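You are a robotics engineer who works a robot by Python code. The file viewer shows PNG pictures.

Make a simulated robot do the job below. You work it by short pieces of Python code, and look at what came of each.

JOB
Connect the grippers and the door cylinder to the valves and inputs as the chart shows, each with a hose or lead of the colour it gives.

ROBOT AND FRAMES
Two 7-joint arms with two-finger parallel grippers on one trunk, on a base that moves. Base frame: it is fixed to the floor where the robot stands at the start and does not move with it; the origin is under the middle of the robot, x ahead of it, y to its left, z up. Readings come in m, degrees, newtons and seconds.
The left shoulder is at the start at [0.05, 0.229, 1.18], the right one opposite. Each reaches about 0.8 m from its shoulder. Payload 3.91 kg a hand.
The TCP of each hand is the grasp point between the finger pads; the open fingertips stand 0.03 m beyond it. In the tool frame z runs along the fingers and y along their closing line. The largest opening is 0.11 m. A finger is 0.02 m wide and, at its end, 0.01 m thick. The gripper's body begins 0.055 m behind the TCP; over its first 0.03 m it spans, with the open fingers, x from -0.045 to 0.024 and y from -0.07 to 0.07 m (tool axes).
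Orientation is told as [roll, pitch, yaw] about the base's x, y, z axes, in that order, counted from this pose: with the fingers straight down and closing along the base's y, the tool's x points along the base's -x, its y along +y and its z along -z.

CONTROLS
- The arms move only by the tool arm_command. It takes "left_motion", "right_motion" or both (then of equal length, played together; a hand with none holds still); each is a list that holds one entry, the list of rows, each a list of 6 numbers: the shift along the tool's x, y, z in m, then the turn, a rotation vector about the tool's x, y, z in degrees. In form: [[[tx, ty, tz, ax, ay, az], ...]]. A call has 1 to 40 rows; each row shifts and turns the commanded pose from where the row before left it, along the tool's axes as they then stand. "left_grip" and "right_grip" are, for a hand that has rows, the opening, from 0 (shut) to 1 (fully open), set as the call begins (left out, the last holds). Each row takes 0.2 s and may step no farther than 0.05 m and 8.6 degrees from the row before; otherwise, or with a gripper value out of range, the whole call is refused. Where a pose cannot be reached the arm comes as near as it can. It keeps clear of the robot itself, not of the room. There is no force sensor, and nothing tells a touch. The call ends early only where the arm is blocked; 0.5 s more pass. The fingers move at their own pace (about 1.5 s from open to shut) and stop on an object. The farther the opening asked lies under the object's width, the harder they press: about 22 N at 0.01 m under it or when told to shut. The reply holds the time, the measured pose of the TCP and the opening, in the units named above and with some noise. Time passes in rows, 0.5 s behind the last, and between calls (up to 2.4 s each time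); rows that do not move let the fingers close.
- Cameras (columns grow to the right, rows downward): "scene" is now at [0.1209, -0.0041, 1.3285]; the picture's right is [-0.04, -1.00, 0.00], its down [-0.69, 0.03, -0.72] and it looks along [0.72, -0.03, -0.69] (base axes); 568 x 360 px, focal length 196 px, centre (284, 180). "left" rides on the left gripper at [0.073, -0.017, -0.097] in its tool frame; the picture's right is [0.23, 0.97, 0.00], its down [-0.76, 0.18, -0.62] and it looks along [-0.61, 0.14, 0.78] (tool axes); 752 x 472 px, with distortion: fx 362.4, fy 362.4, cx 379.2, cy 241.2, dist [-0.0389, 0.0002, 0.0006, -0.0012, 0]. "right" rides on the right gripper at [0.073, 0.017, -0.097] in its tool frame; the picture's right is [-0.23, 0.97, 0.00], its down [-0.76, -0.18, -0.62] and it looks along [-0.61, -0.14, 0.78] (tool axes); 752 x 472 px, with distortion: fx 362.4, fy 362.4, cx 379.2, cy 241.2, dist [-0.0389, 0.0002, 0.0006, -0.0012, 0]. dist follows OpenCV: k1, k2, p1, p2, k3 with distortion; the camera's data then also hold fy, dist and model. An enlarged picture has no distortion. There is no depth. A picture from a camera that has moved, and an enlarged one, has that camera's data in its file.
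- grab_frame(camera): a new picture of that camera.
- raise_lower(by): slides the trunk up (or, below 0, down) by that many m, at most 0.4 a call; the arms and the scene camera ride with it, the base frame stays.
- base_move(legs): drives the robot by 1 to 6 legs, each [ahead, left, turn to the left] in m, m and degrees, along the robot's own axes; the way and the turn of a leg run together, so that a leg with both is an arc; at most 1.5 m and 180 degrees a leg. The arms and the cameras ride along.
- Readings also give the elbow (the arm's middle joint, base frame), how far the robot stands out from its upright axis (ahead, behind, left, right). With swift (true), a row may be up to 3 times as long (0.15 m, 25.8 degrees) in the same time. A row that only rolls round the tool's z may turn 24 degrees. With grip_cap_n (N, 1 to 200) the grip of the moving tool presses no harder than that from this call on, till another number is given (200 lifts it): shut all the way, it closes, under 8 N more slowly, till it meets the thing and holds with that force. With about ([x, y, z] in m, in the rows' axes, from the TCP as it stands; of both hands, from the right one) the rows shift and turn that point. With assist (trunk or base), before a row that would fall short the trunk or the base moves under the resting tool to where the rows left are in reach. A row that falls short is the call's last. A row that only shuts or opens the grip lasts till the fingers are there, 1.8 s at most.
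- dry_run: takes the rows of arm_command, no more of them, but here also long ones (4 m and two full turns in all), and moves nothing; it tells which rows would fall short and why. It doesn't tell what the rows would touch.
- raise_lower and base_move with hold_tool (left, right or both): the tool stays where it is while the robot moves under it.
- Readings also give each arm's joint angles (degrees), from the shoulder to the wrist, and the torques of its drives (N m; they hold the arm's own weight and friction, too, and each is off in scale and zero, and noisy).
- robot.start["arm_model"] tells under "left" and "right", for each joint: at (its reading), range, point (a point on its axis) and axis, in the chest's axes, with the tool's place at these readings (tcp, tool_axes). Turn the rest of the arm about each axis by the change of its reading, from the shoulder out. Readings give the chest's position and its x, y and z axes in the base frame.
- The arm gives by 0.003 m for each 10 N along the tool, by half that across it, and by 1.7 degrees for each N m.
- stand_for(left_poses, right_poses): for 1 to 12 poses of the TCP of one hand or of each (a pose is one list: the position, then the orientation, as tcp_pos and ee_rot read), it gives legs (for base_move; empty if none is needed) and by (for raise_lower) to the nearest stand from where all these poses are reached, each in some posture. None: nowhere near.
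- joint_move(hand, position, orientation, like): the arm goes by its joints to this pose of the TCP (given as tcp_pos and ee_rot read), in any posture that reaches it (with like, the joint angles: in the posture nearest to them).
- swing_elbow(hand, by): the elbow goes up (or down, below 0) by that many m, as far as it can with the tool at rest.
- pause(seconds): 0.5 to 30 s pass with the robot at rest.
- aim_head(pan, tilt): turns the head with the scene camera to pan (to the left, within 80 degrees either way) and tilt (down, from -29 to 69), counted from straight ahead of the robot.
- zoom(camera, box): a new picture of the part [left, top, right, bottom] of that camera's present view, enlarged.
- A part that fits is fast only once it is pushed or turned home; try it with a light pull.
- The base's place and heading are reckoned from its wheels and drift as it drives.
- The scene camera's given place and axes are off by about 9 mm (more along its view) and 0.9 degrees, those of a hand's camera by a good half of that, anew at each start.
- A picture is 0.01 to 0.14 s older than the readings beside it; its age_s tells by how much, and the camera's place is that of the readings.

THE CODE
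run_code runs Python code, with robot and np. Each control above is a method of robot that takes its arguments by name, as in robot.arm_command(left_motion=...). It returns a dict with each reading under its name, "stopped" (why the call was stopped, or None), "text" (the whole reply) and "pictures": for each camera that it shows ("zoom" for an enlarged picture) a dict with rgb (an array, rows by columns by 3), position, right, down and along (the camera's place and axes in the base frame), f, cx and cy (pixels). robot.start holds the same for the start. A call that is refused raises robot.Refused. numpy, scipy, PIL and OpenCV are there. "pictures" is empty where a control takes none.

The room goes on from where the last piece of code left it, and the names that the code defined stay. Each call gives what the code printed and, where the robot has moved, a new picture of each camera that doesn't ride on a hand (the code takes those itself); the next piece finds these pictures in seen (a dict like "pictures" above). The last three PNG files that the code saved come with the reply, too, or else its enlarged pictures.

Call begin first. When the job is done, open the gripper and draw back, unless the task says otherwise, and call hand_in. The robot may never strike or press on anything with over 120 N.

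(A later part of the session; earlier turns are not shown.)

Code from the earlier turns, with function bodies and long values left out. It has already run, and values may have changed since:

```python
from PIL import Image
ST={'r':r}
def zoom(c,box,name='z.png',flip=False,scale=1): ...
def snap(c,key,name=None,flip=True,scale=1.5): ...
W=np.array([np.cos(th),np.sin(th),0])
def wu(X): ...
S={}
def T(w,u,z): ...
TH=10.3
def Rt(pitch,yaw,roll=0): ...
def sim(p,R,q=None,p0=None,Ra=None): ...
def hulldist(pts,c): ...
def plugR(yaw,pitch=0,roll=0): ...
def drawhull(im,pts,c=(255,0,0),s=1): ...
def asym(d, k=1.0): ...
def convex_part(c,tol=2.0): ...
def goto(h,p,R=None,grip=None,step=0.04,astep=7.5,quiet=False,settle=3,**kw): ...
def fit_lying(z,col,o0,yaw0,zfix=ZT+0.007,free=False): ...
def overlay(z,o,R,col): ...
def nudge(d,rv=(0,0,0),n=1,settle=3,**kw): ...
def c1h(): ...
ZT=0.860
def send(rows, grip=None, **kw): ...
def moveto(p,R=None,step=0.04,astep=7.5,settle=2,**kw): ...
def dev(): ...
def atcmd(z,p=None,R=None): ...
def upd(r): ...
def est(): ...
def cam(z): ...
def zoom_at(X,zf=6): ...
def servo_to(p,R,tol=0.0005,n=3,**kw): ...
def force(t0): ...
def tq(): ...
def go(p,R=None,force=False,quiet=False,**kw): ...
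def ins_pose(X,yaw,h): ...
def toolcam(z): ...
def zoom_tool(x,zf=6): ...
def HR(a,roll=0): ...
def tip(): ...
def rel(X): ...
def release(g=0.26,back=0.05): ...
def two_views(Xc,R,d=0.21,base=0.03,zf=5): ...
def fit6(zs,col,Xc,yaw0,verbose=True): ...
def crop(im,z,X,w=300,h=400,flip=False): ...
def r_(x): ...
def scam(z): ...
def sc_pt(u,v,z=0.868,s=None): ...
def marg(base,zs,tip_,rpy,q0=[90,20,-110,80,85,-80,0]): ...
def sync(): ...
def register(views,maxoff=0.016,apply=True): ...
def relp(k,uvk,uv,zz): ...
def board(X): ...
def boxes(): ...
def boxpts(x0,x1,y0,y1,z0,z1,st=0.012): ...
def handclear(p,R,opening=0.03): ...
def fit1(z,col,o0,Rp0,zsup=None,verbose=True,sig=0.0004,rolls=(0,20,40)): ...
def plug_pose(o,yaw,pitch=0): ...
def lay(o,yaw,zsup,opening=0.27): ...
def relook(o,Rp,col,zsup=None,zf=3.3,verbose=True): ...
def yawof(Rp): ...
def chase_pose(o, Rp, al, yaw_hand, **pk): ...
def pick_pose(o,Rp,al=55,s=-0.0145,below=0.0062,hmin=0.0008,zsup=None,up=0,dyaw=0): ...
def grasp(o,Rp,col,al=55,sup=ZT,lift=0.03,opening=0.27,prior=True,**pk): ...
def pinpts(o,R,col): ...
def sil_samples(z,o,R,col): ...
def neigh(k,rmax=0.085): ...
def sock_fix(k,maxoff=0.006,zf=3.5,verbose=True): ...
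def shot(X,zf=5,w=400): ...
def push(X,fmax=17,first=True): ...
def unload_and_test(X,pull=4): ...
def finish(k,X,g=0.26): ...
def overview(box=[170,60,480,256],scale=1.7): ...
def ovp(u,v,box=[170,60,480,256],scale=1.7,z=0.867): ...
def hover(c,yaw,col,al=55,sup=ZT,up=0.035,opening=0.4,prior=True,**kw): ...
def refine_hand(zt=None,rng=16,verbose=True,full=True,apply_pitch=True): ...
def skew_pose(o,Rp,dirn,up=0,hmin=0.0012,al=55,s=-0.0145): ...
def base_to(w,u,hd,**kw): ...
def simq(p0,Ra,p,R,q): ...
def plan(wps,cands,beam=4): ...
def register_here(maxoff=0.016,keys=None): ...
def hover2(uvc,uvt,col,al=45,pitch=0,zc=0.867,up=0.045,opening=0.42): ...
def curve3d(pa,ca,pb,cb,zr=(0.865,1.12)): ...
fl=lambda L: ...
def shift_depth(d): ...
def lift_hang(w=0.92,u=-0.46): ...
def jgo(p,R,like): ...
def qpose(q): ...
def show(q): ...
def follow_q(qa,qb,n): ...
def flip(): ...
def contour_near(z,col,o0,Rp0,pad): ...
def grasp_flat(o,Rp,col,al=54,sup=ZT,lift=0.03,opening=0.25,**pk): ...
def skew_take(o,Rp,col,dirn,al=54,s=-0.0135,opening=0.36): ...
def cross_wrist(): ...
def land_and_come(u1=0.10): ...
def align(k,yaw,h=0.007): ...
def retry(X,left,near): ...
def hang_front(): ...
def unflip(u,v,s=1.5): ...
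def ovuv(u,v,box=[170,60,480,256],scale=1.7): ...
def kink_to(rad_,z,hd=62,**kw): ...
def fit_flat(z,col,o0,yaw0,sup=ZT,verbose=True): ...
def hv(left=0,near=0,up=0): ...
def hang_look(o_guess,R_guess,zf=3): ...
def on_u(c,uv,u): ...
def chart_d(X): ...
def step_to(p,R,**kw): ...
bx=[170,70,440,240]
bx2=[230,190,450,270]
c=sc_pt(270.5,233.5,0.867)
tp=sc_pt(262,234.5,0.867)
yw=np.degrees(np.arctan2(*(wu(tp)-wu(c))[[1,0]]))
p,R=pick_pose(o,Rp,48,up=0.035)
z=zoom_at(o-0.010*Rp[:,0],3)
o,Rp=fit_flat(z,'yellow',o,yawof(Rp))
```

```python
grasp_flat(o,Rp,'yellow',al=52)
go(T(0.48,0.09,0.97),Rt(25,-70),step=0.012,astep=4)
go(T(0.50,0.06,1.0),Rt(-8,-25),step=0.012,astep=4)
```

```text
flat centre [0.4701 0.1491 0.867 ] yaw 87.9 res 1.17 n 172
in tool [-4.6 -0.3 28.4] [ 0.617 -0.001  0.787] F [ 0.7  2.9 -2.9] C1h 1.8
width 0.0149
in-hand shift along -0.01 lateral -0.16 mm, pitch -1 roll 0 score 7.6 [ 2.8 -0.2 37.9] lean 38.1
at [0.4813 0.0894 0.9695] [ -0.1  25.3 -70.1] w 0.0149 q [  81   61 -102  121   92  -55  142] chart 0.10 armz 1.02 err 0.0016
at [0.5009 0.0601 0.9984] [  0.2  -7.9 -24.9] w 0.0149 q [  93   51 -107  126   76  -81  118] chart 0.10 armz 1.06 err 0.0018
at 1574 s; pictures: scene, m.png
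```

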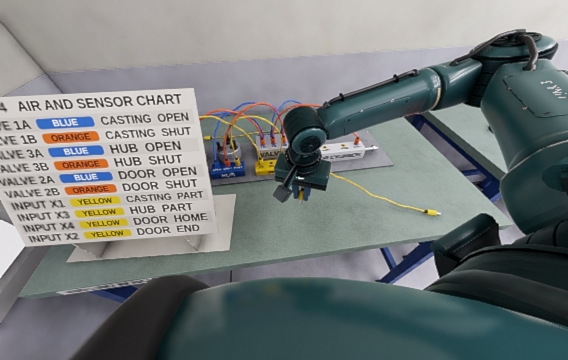

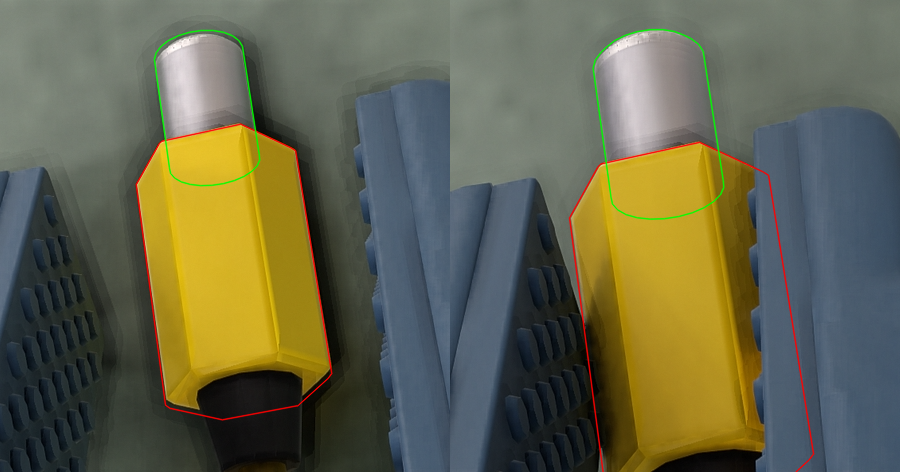

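```python
base_to(0.205,0.15,15.8)
go(T(0.655,0.04,1.0),Rt(-32,-12),step=0.01,astep=4)
snap('right','v4')
register_here()
```

```text
base [0.2021 0.1511 0.    ] 16.1 None
at [0.6542 0.0385 0.999 ] [ -0.3 -32.1 -11.8] w 0.0149 q [  94   52 -115  132   47  -85  116] chart 0.13 armz 1.04 err 0.0019
shift [0.8 0.9 1.2] yaw 0.28 X2:-0.0,-0.1 X4:-0.0,0.1 dH:0.1,0.2 dE:-0.0,-0.3
at 1579 s; pictures: scene, v4.png
```

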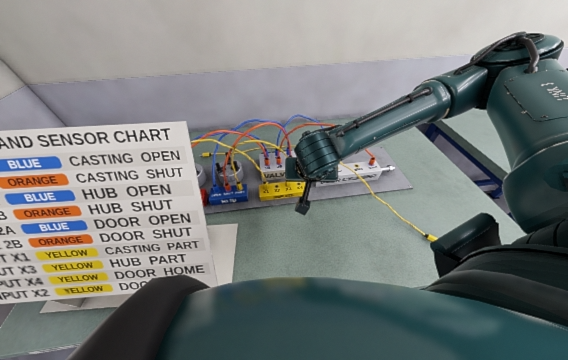

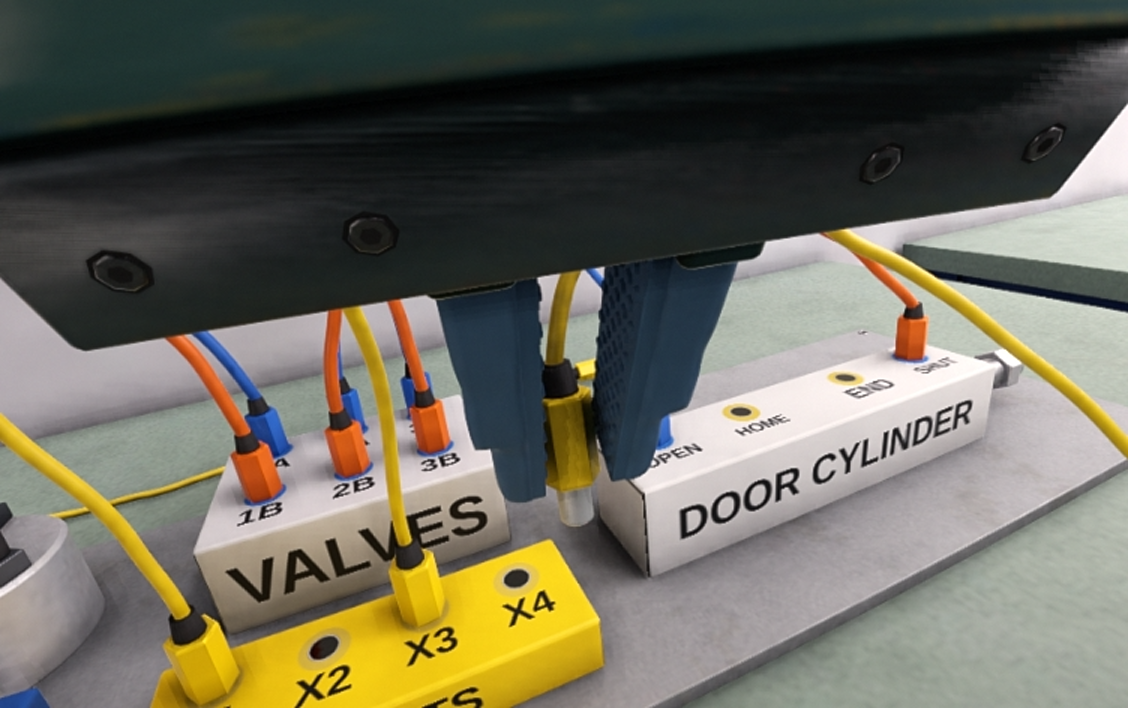

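```python
p,R=ins_pose(S['X2'],0,0.03);go(p-0.04*W,R,step=0.008,astep=3)
go(p,R,step=0.006)
im=refine_hand(apply_pitch=False)
snap('right','v4');overview(bx)
```

```text
at [0.6636 0.1148 0.9623] [  0.  -38.3  -0.1] w 0.0149 q [  88   38 -118  124   34  -82  117] chart 0.07 armz 1.00 err 0.0029
at [0.7038 0.1139 0.9656] [  0.  -38.3  -0.1] w 0.0149 q [  90   39 -117  118   37  -76  112] chart 0.08 armz 1.00 err 0.0018
in-hand shift along 0.02 lateral 0.12 mm, pitch 0 roll 2 score 8.4 [ 2.8 -0.  37.9] lean 38.1
at 1584 s; pictures: scene, v4.png, ov.png
```

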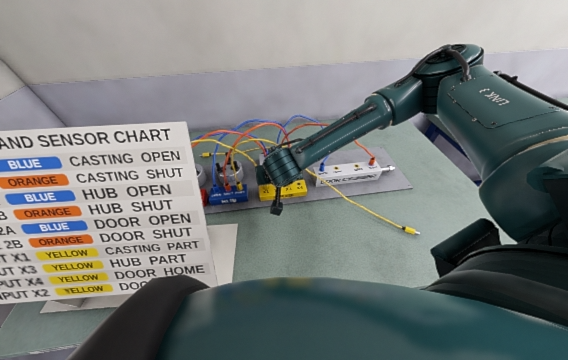

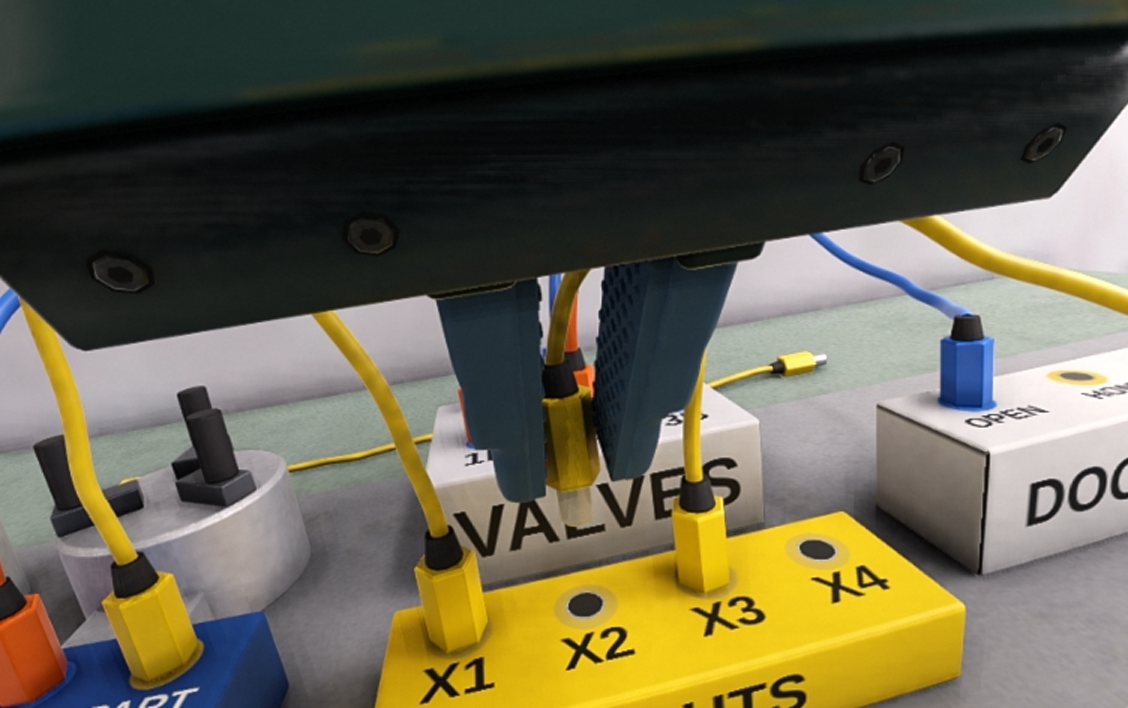

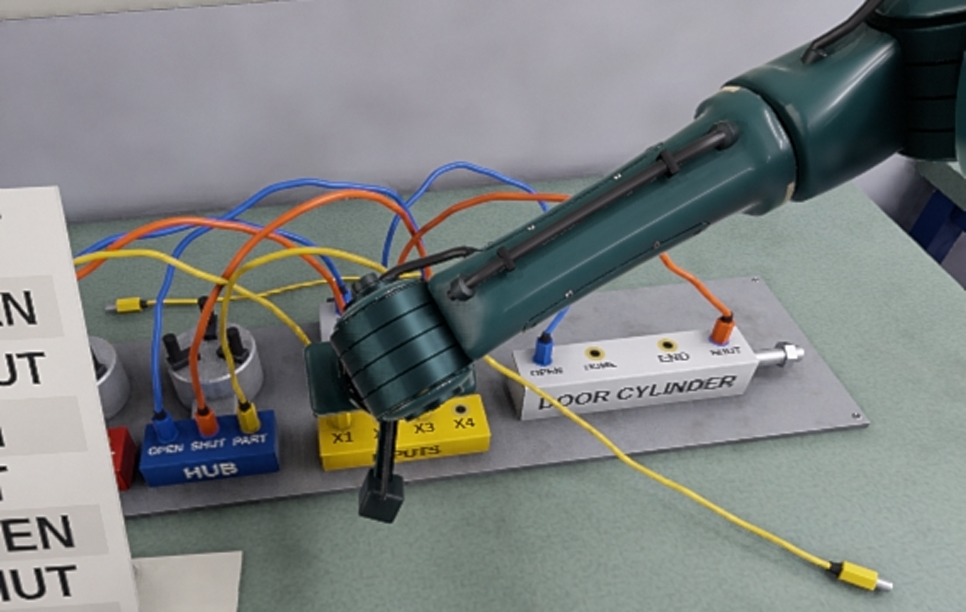

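```python
X=align('X2',0,h=0.009);ok=push(X);print(ok)
```

```text
{'body': [(59, 'X3'), (60, 'X1'), (73, 'hP')], 'fingers': [(1, 'inputs'), (4, 'X3'), (5, 'X1')]}
seen ['X2', 'X4'] shift [0.5 0.3 0.8] res 0.25 tip-socket [-1.4 -0.1 15. ]
shift [ 1.4 -0.1  0.8] tip-socket [-0.3 -0.   8.9]
maybe on the rim [-0.3 -0.2  8. ]
depth/force -0.7/-1 -0.5/3 -0.6/4 0.9/8 F [-0.3 -0.2  8. ] rel [ 2.1  0.4 -0.9] w 0.0149
False
at 1590 s; pictures: scene, m.png
```

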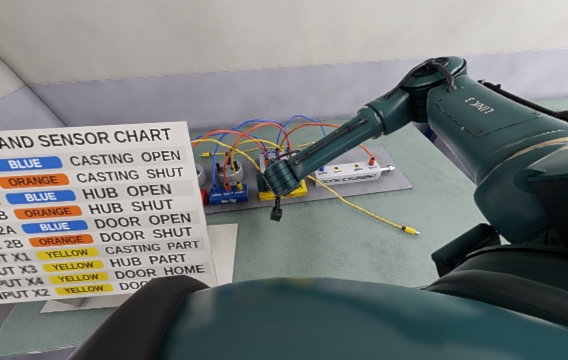

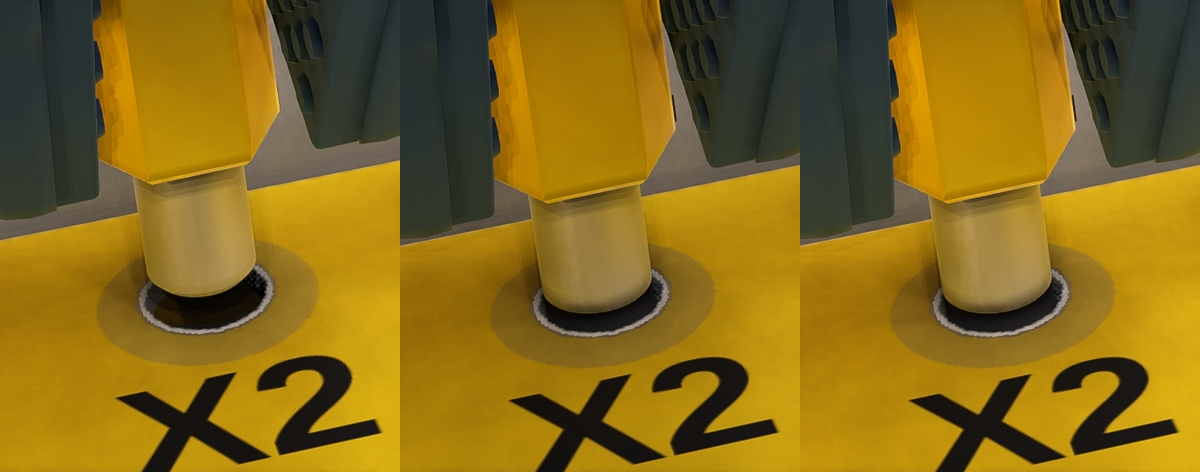

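```python
X=retry(X,-0.0002,0.0018);ok=push(X);print(ok)
```

```text
[-0.4  0.2 -1.1]
depth/force -0.4/0 0.7/1 2.3/3 3.2/5 5.1/5 4.7/7 5.9/9 7.8/12 11.2/10 12.0/12 11.6/16 11.7/17 12.5/21 F [-3.3 -2.8 20.9] rel [ -1.3  -1.3 -12.5] w 0.0149
True
at 1602 s; pictures: scene, m.png
```

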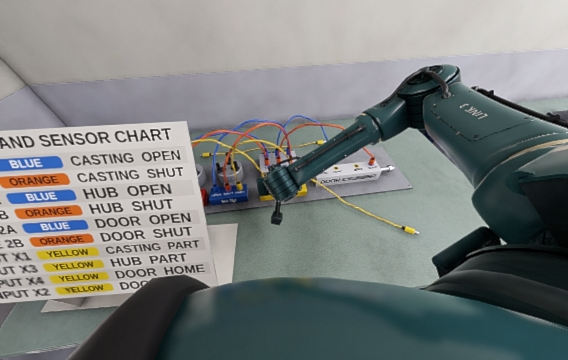

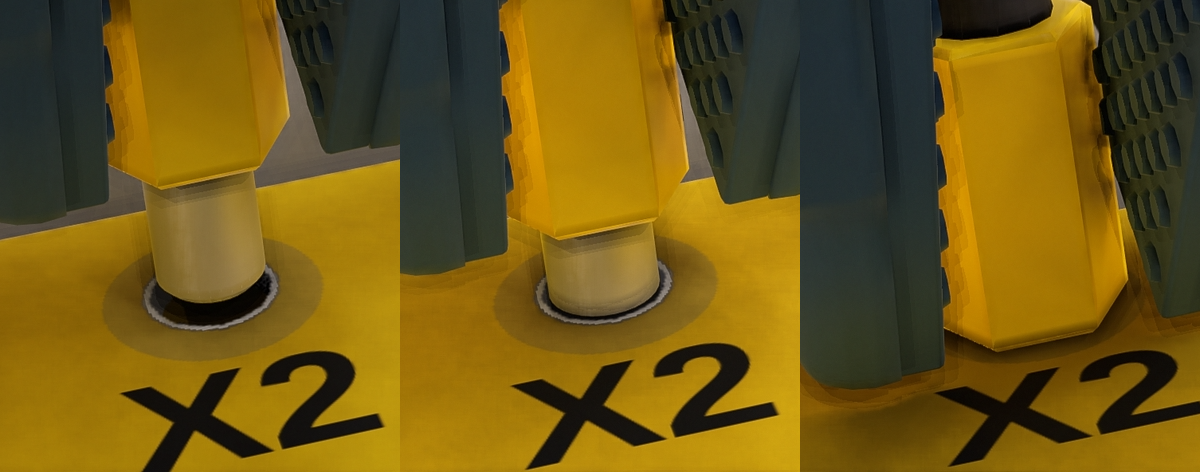

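```python
finish('X2',X,0.215)
go(T(0.635,0.10,1.0),Rt(-26,4),step=0.008,astep=3)
overview(bx)
```

```text
pull test 11.6/11 11.5/5 12.4/3 12.2/-1 12.3/-2 10.7/-5 HELD
at [0.6356 0.0971 0.9999] [ -0.  -25.9   3.8] w 0.0242 q [  95   45 -114  130   54  -78  105] chart 0.09 armz 1.05 err 0.0030
at 1614 s; pictures: scene, z.png, ov.png
```

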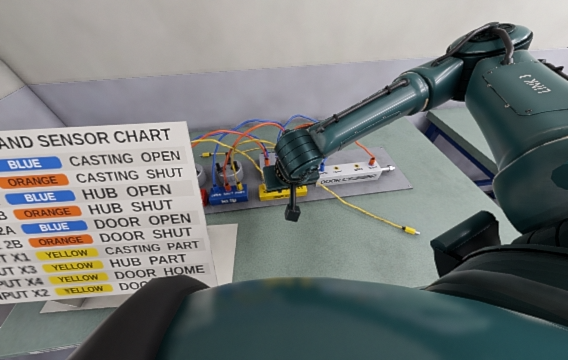

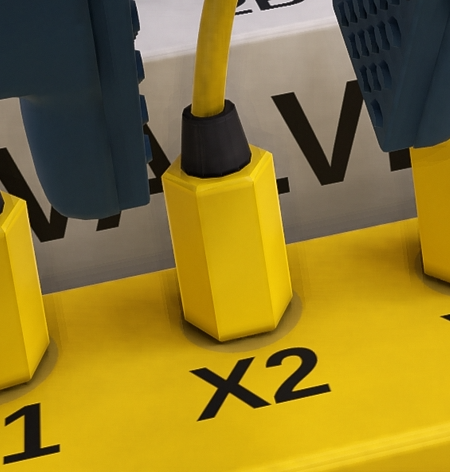

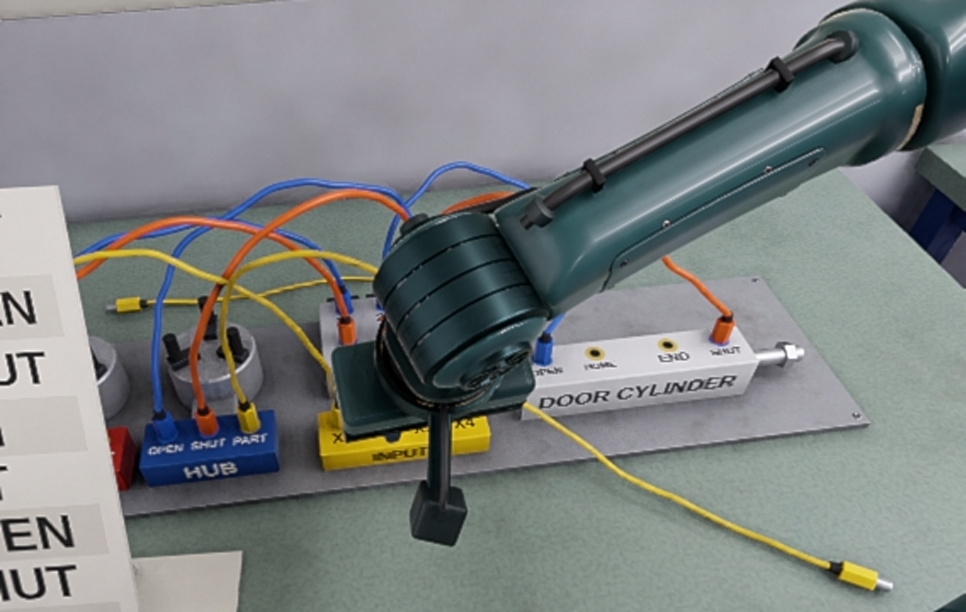

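```python
go(T(0.62,0.06,1.05),Rt(-15,20),step=0.012,astep=4)
go(T(0.58,-0.10,1.04),Rt(15,55),step=0.02,astep=5)
overview(bx)
c=ovp(858,576,box=bx);tp=ovp(890,588,box=bx);yw=np.degrees(np.arctan2(*(wu(tp)-wu(c))[[1,0]]));print(wu(c),yw)
Rp=plugR(yw+TH);o=c+0.012*Rp[:,0]
p,R=pick_pose(o,Rp,52);print(handclear(p,R),sim(p,R))
```

```text
at [0.6199 0.0596 1.0494] [  0.  -14.9  20. ] w 0.0242 q [ 106   58 -111  133   76  -74   73] chart 0.12 armz 1.10 err 0.0007
at [ 0.581  -0.0994  1.0399] [ 0.1 15.  55.1] w 0.0242 q [ 107   79 -114  130   91  -97   11] chart 0.25 armz 1.10 err 0.0012
[ 0.5232 -0.2303  0.867 ] -126.36286858492919
{'body': [(33, 'table'), (43, 'plate'), (69, 'door')], 'fingers': [(1, 'table'), (80, 'plate'), (123, 'door')]} {'q': array([  72.,   68., -118.,  106.,   76., -102.,    9.]), 'err': np.float64(0.0), 'margin': 13, 'chart': np.float64(0.25), 'armz': np.float64(0.902)}
at 1618 s; pictures: scene, ov.png
```

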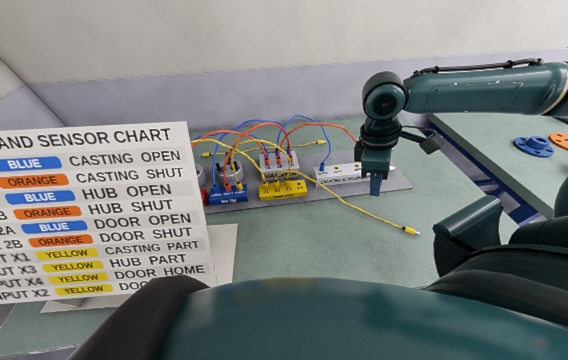

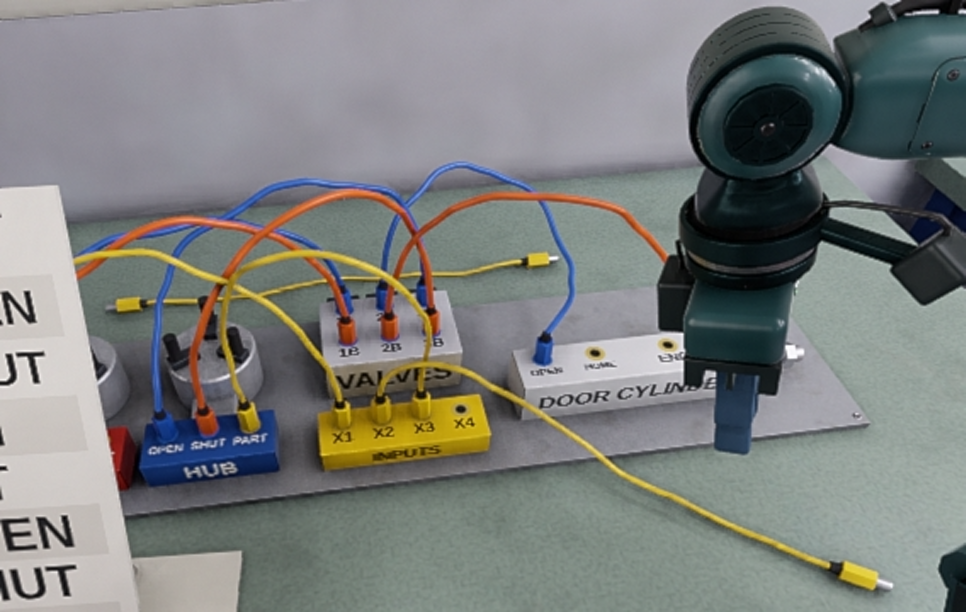

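```python
p,R=pick_pose(o,Rp,50,up=0.035);go(p,R,step=0.02,astep=5,grip=0.36)
z=zoom_at(o-0.010*Rp[:,0],3)
o,Rp=fit1(z,'yellow',o,Rp,ZT);o,Rp=fit_flat(z,'yellow',o,yawof(Rp))
Image.fromarray(overlay(z,o,Rp,'yellow')).save('z.png')
grasp_flat(o,Rp,'yellow',al=52)
```

```text
at [ 0.5338 -0.2171  0.922 ] [-0.1 50.3 53.6] w 0.0396 q [  88   71 -130  112   79 -101    9] chart 0.30 armz 0.94 err 0.0024
centre [ 0.5238 -0.2308  0.8665] yaw(table) -124.4 pitch(down+) 0.0 roll -3.1 low 0.8593 res 0.35
flat centre [ 0.5239 -0.2305  0.867 ] yaw -124.3 res 0.53 n 103
flat centre [ 0.5237 -0.2302  0.867 ] yaw -124.9 res 1.47 n 200
in tool [-2.7 -0.  28.7] [ 0.614 -0.     0.789] F [-0.3 -0.1  0.3] C1h 0.5
width 0.0147
in-hand shift along 0.12 lateral -0.15 mm, pitch -1 roll 0 score 8.8 [ 4.7 -0.1 38.3] lean 37.9
at 1627 s; pictures: scene, z.png, m.png
```

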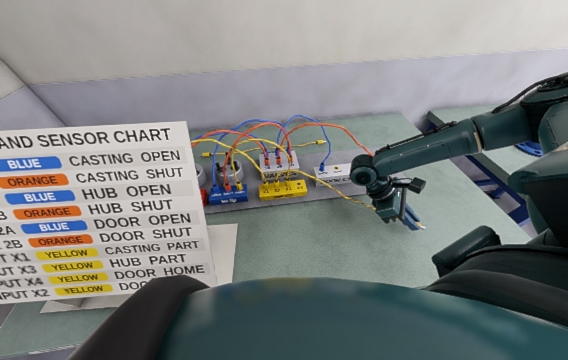

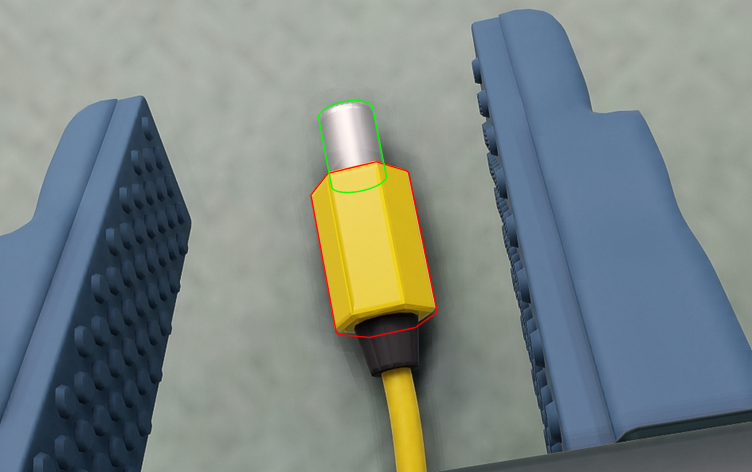

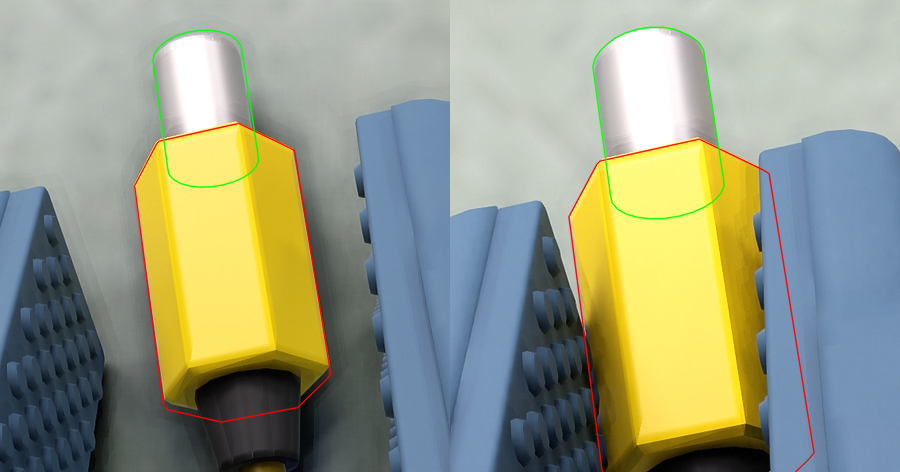

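```python
go(T(0.59,-0.17,0.98),Rt(30,50),step=0.012,astep=4)
go(T(0.70,-0.15,1.03),Rt(-15,32),step=0.012,astep=4)
for yw in (5,15,25,35):
    p,R=ins_pose(S['dE'],yw,-0.012);print(yw,handclear(p,R,0.026),sim(p,R))
overview(bx)
```

```text
at [ 0.5899 -0.1719  0.9769] [-0.1 30.3 49.8] w 0.0147 q [  94   77 -116  116   84 -100    6] chart 0.30 armz 1.02 err 0.0036
at [ 0.7011 -0.1516  1.0288] [  0.1 -14.6  31.7] w 0.0147 q [  98   90 -105  113   85  -69    8] chart 0.32 armz 1.08 err 0.0023
5 {'body': [(57, 'dS'), (68, 'door'), (81, 'dO')], 'fingers': [(2, 'door'), (11, 'dS'), (29, 'rod')]} {'q': array([  75.,   89., -107.,  116.,   35.,  -39.,   68.]), 'err': np.float64(0.0), 'margin': 27, 'chart': np.float64(0.318), 'armz': np.float64(0.98)}
15 {'body': [(51, 'dS'), (64, 'door'), (79, 'rod')], 'fingers': [(2, 'door'), (8, 'dS'), (28, 'rod')]} {'q': array([  78.,   92., -109.,  114.,   44.,  -31.,   50.]), 'err': np.float64(0.0), 'margin': 29, 'chart': np.float64(0.318), 'armz': np.float64(0.98)}
25 {'body': [(45, 'dS'), (63, 'door'), (74, 'rod')], 'fingers': [(2, 'door'), (4, 'dS'), (28, 'rod')]} {'q': array([  78.,   93., -109.,  110.,   63.,  -25.,   24.]), 'err': np.float64(0.0), 'margin': 30, 'chart': np.float64(0.318), 'armz': np.float64(0.98)}
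35 {'body': [(40, 'dS'), (62, 'door'), (73, 'rod')], 'fingers': [(0, 'dS'), (2, 'door'), (29, 'rod')]} {'q': array([  79.,   93., -109.,  105.,   88.,  -23.,   -9.]), 'err': np.float64(0.0), 'margin': 32, 'chart': np.float64(0.318), 'armz': np.float64(0.98)}
at 1632 s; pictures: scene, ov.png
```

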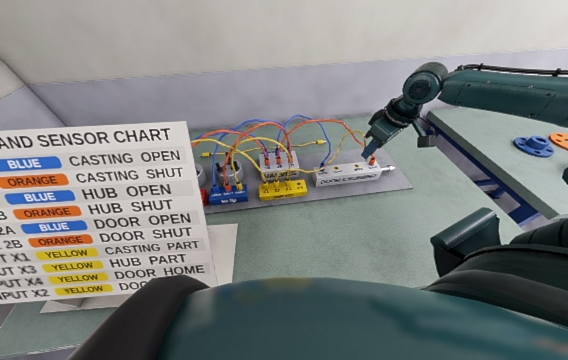

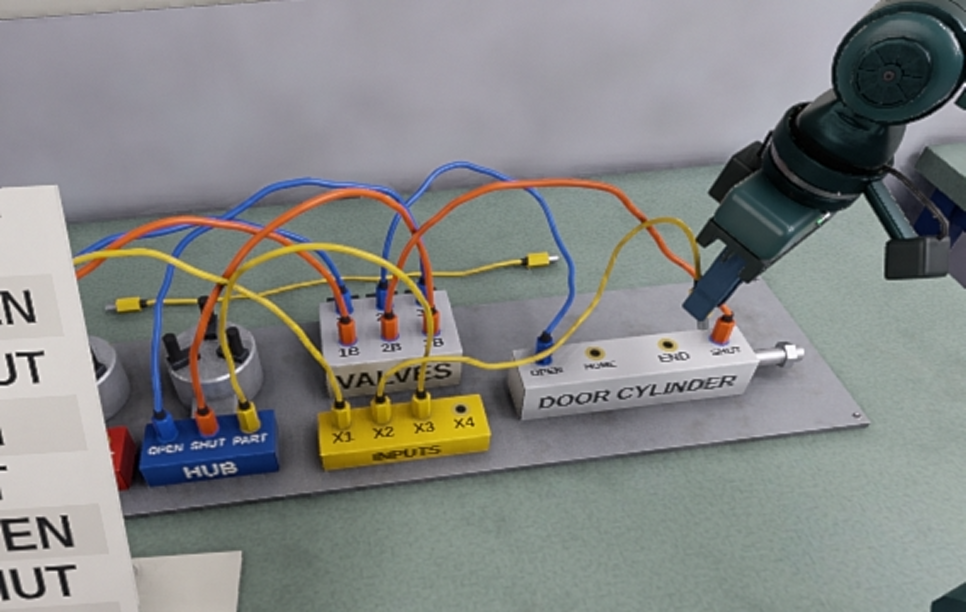

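```python
t0=tq()
go(T(0.735,-0.17,1.085),Rt(-35,10),step=0.008,astep=3);print(wu(force(t0)).round(1))
zoom('scene',bx,'m.png',scale=1.3)
go(T(0.745,-0.13,1.06),Rt(-38,8),step=0.006,astep=3)
p,R=ins_pose(S['dE'],8,0.03);go(p,R,step=0.006,astep=3)
snap('right','v4',scale=1);overview(bx)
```

```text
at [ 0.7351 -0.1708  1.0815] [  0.1 -35.   10.1] w 0.0147 q [ 104   98 -105  120   70  -60   33] chart 0.32 armz 1.12 err 0.0036
[-3.  -1.2  2.7]
at [ 0.7446 -0.1297  1.0557] [ -0.2 -37.8   8.2] w 0.0147 q [ 100   91 -108  122   57  -55   50] chart 0.32 armz 1.09 err 0.0043
at [ 0.7313 -0.1635  0.9827] [ -0.2 -37.8   8.1] w 0.0147 q [  91   94 -114  119   46  -42   54] chart 0.32 armz 1.02 err 0.0051
at 1640 s; pictures: scene, m.png, v4.png, ov.png
```

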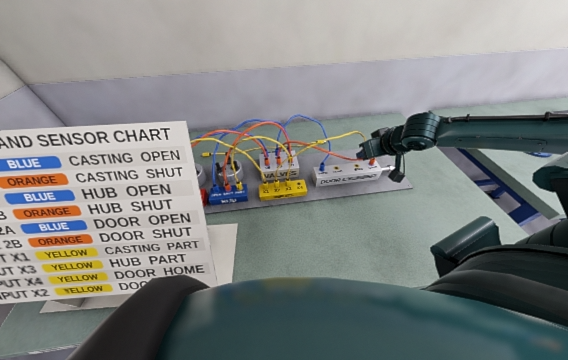

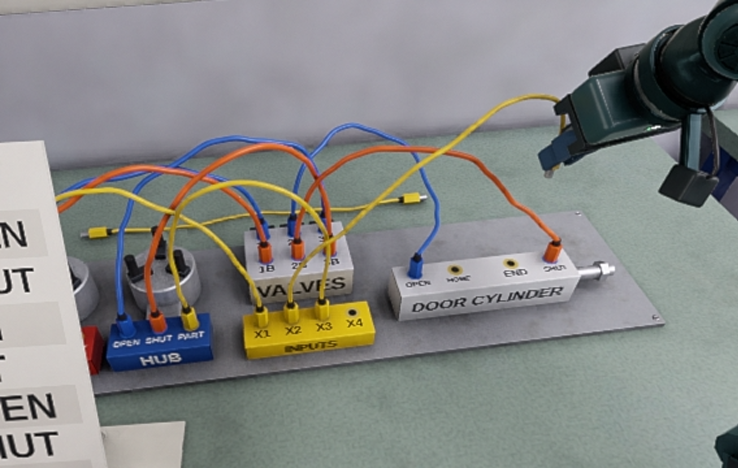

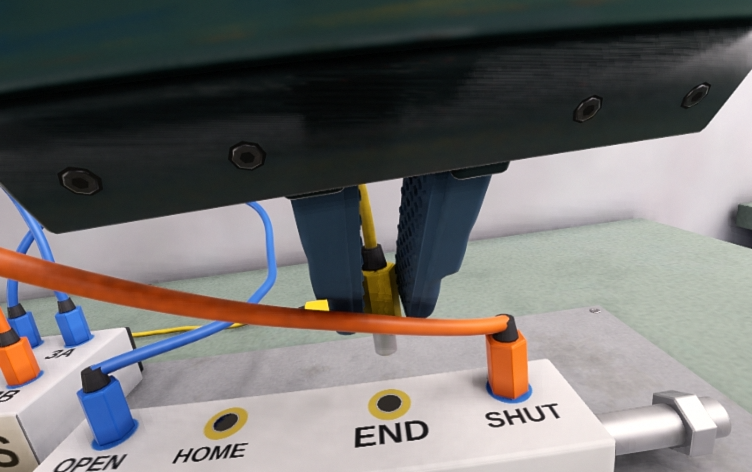

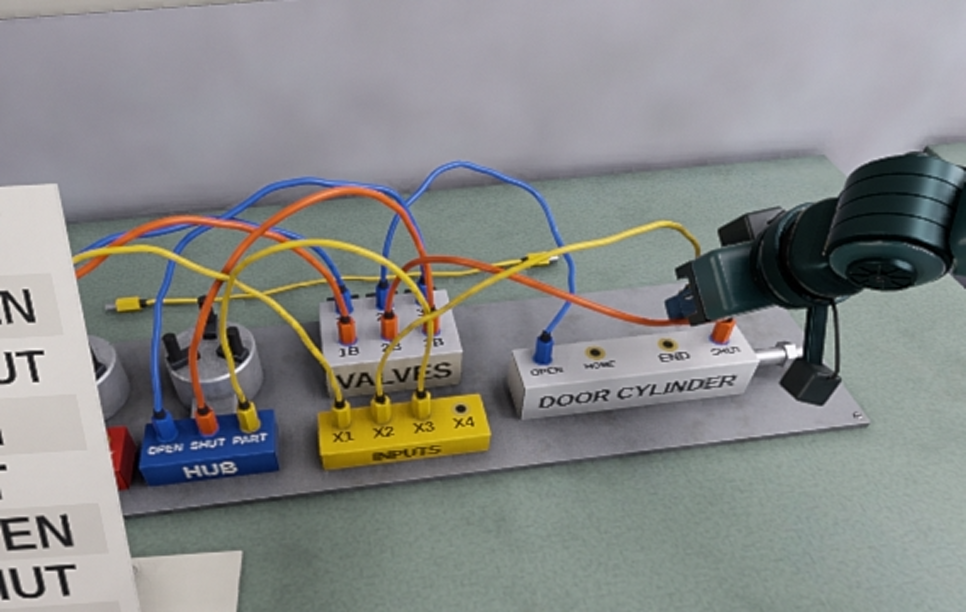

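```python
go(T(0.745,-0.14,1.06),Rt(-38,8),step=0.006,astep=3)
go(T(0.73,-0.15,1.085),Rt(-35,8),step=0.006,astep=3)
zoom('scene',bx,'m.png',scale=1.3)
go(T(0.675,-0.15,1.06),Rt(-32,10),step=0.006,astep=3)
snap('right','v4',scale=1);overview(bx)
```

```text
at [ 0.7437 -0.1405  1.0563] [ -0.2 -37.8   8.2] w 0.0147 q [  96   93 -104  122   58  -55   47] chart 0.32 armz 1.09 err 0.0040
at [ 0.7298 -0.1528  1.0822] [  0.2 -35.2   7.9] w 0.0147 q [  98   96 -100  123   66  -61   41] chart 0.32 armz 1.12 err 0.0039
at [ 0.6733 -0.1497  1.0595] [  0.3 -31.7   9.9] w 0.0147 q [ 100  104 -106  132   65  -62   40] chart 0.32 armz 1.10 err 0.0018
at 1648 s; pictures: scene, m.png, v4.png, ov.png
```

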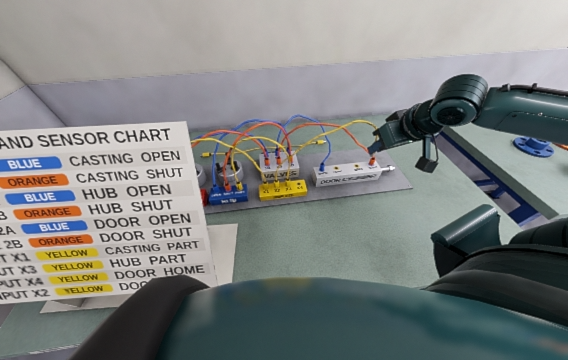

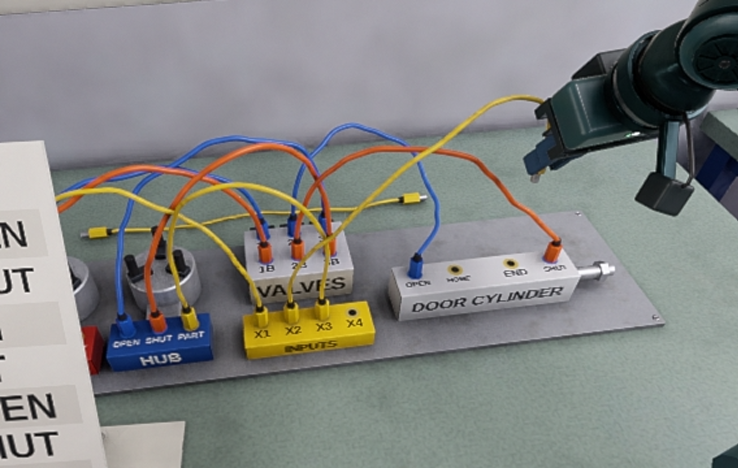

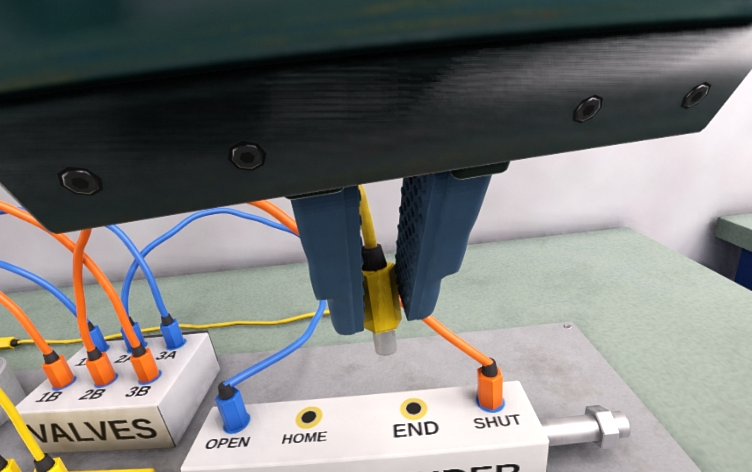

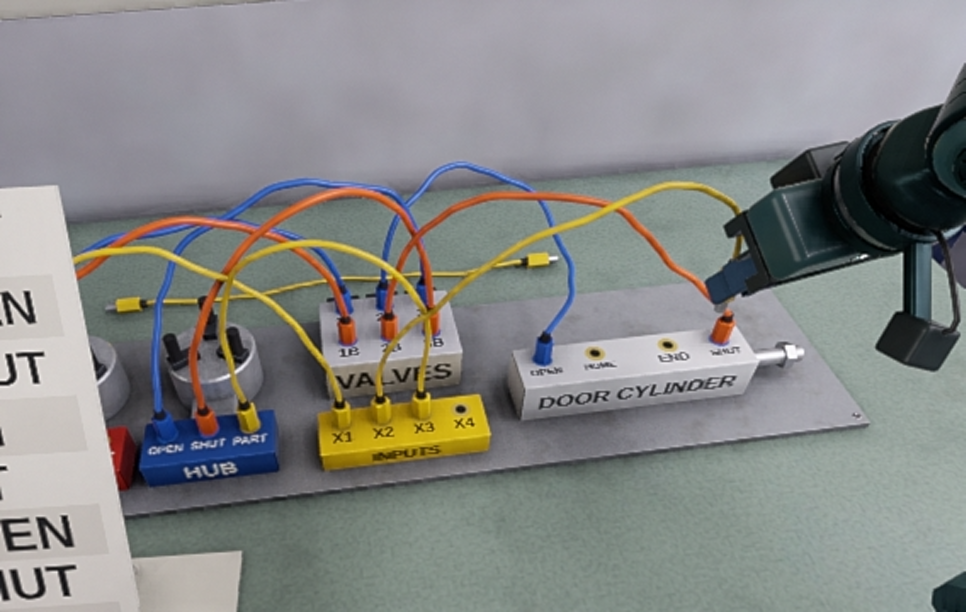

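```python
p,R=ins_pose(S['dE'],8,0.02);go(p-0.05*W,R,step=0.006,astep=3)
go(p,R,step=0.005)
im=refine_hand(apply_pitch=False)
snap('right','v4');overview(bx)
```

```text
at [ 0.6783 -0.1603  0.9767] [  0.3 -37.7   7.7] w 0.0147 q [  96  102 -122  128   39  -43   57] chart 0.32 armz 1.01 err 0.0025
at [ 0.7291 -0.1615  0.9753] [  0.3 -37.7   7.7] w 0.0147 q [  95   93 -120  118   44  -41   56] chart 0.32 armz 1.01 err 0.0023
in-hand shift along 0.17 lateral 0.02 mm, pitch 0 roll 0 score 7.0 [ 4.8 -0.1 38.4] lean 37.9
at 1654 s; pictures: scene, v4.png, ov.png
```

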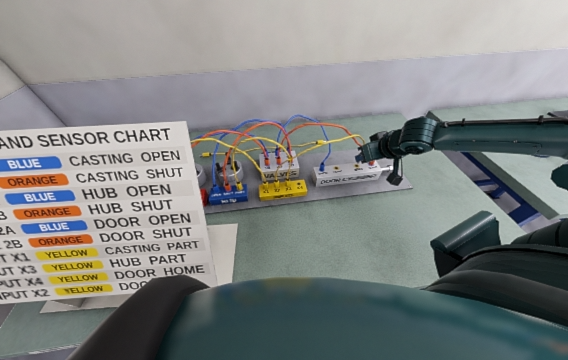

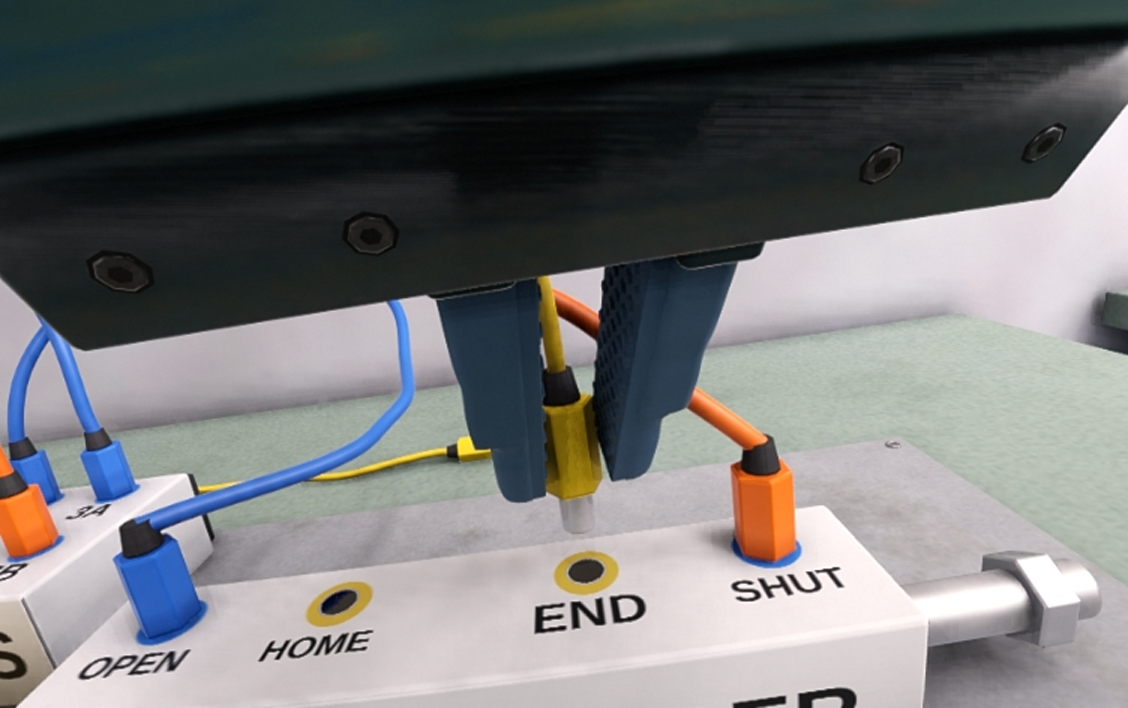

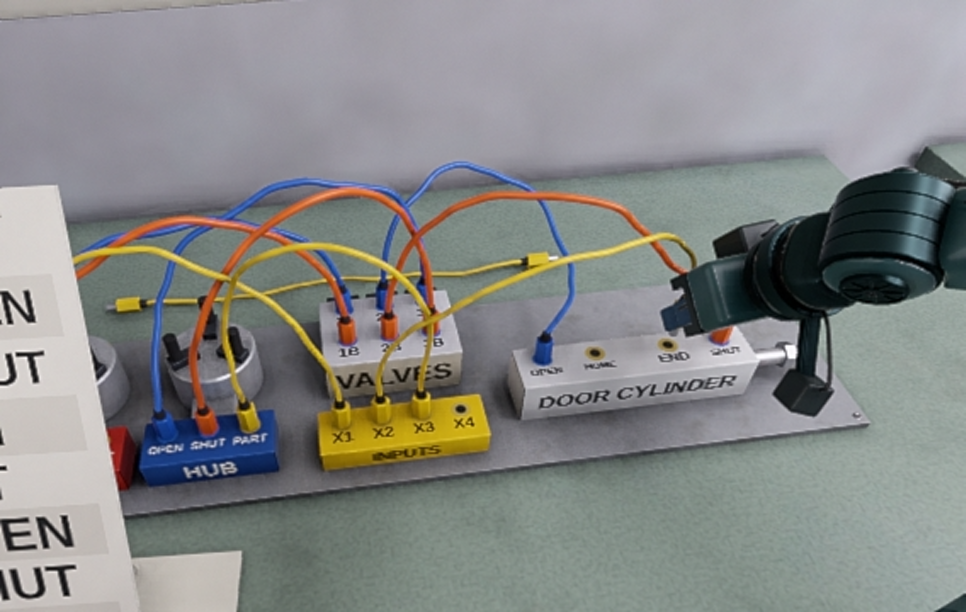

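```python
X=align('dE',8,h=0.009);ok=push(X);print(ok)
```

```text
{'body': [(55, 'dS'), (67, 'door'), (83, 'rod')], 'fingers': [(3, 'door'), (12, 'dS'), (30, 'rod')]}
seen ['dE', 'dH'] shift [ 1.4 -0.3  2. ] res 0.46 tip-socket [-1.2  0.7 14.8]
shift [ 1.  -0.1  1.5] tip-socket [-0.2  0.4  8.5]
maybe on the rim [-0.5 -2.2  5.7]
depth/force -0.7/2 0.1/6 F [-0.5 -2.2  5.7] rel [-0.  -0.7 -0.1] w 0.0147
False
at 1659 s; pictures: scene, m.png
```

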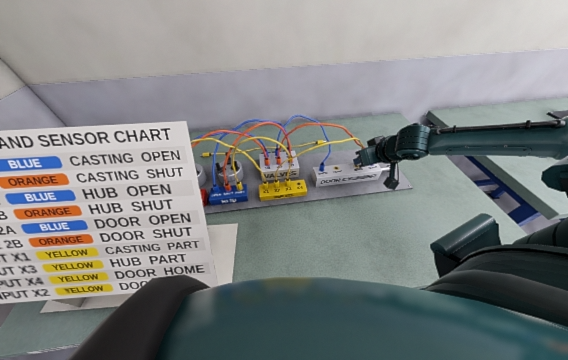

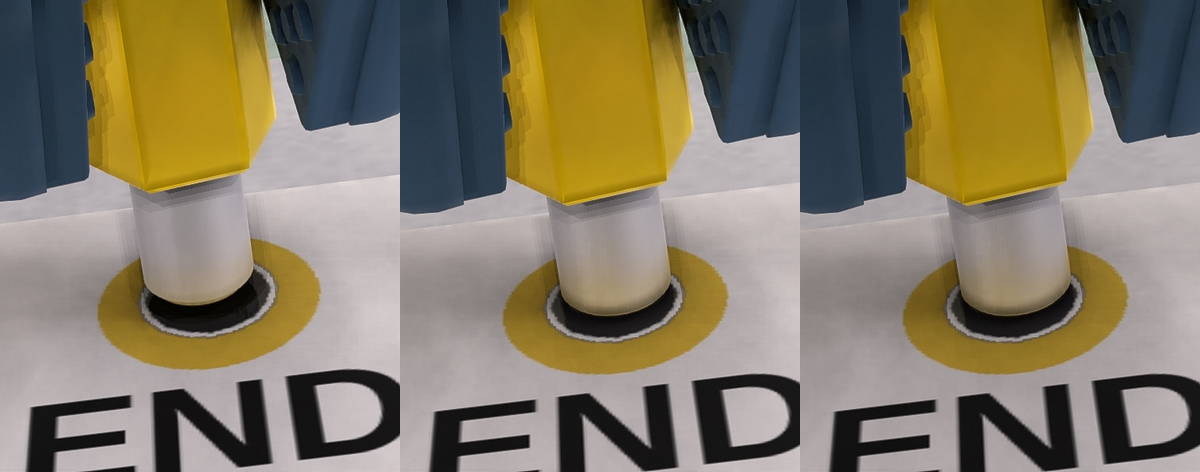

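```python
X=retry(X,0.0,0.0019);ok=push(X);print(ok)
```

```text
[-0.6  0.2  0.9]
depth/force -0.3/2 1.5/2 2.3/5 3.2/4 4.8/6 5.7/6 6.2/9 8.5/10 11.2/13 12.8/14 12.8/14 12.2/17 12.8/20 F [-6.  -1.  20.4] rel [  0.8   1.2 -12.8] w 0.0147
True
at 1671 s; pictures: scene, m.png
```

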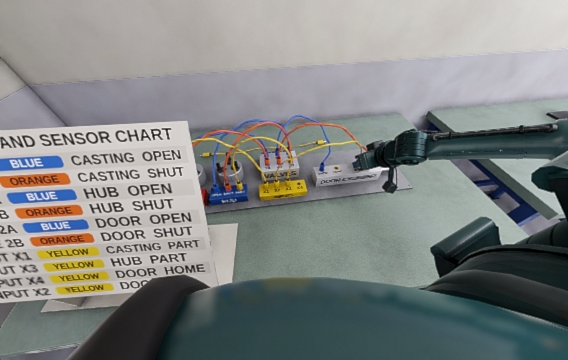

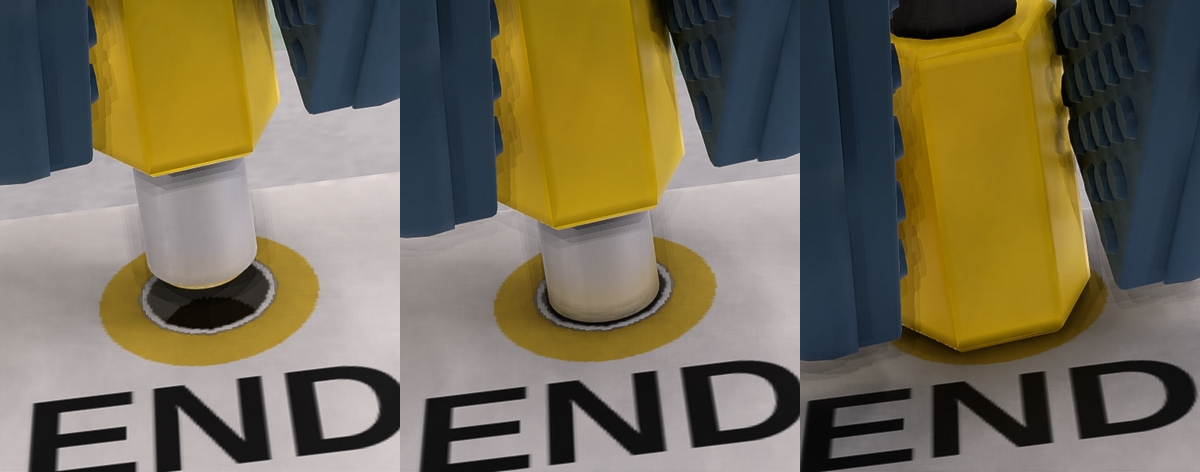

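```python
finish('dE',X,0.24)
go(T(0.655,-0.17,1.01),Rt(-30,10),step=0.008,astep=3)
overview(bx)
```

```text
pull test 12.0/11 11.8/4 11.8/2 11.3/-1 10.8/-3 11.4/-7 HELD
at [ 0.6541 -0.1709  1.009 ] [ -0.1 -29.8   9.7] w 0.0258 q [  93  107 -109  131   59  -54   40] chart 0.32 armz 1.05 err 0.0016
at 1683 s; pictures: scene, z.png, ov.png
```

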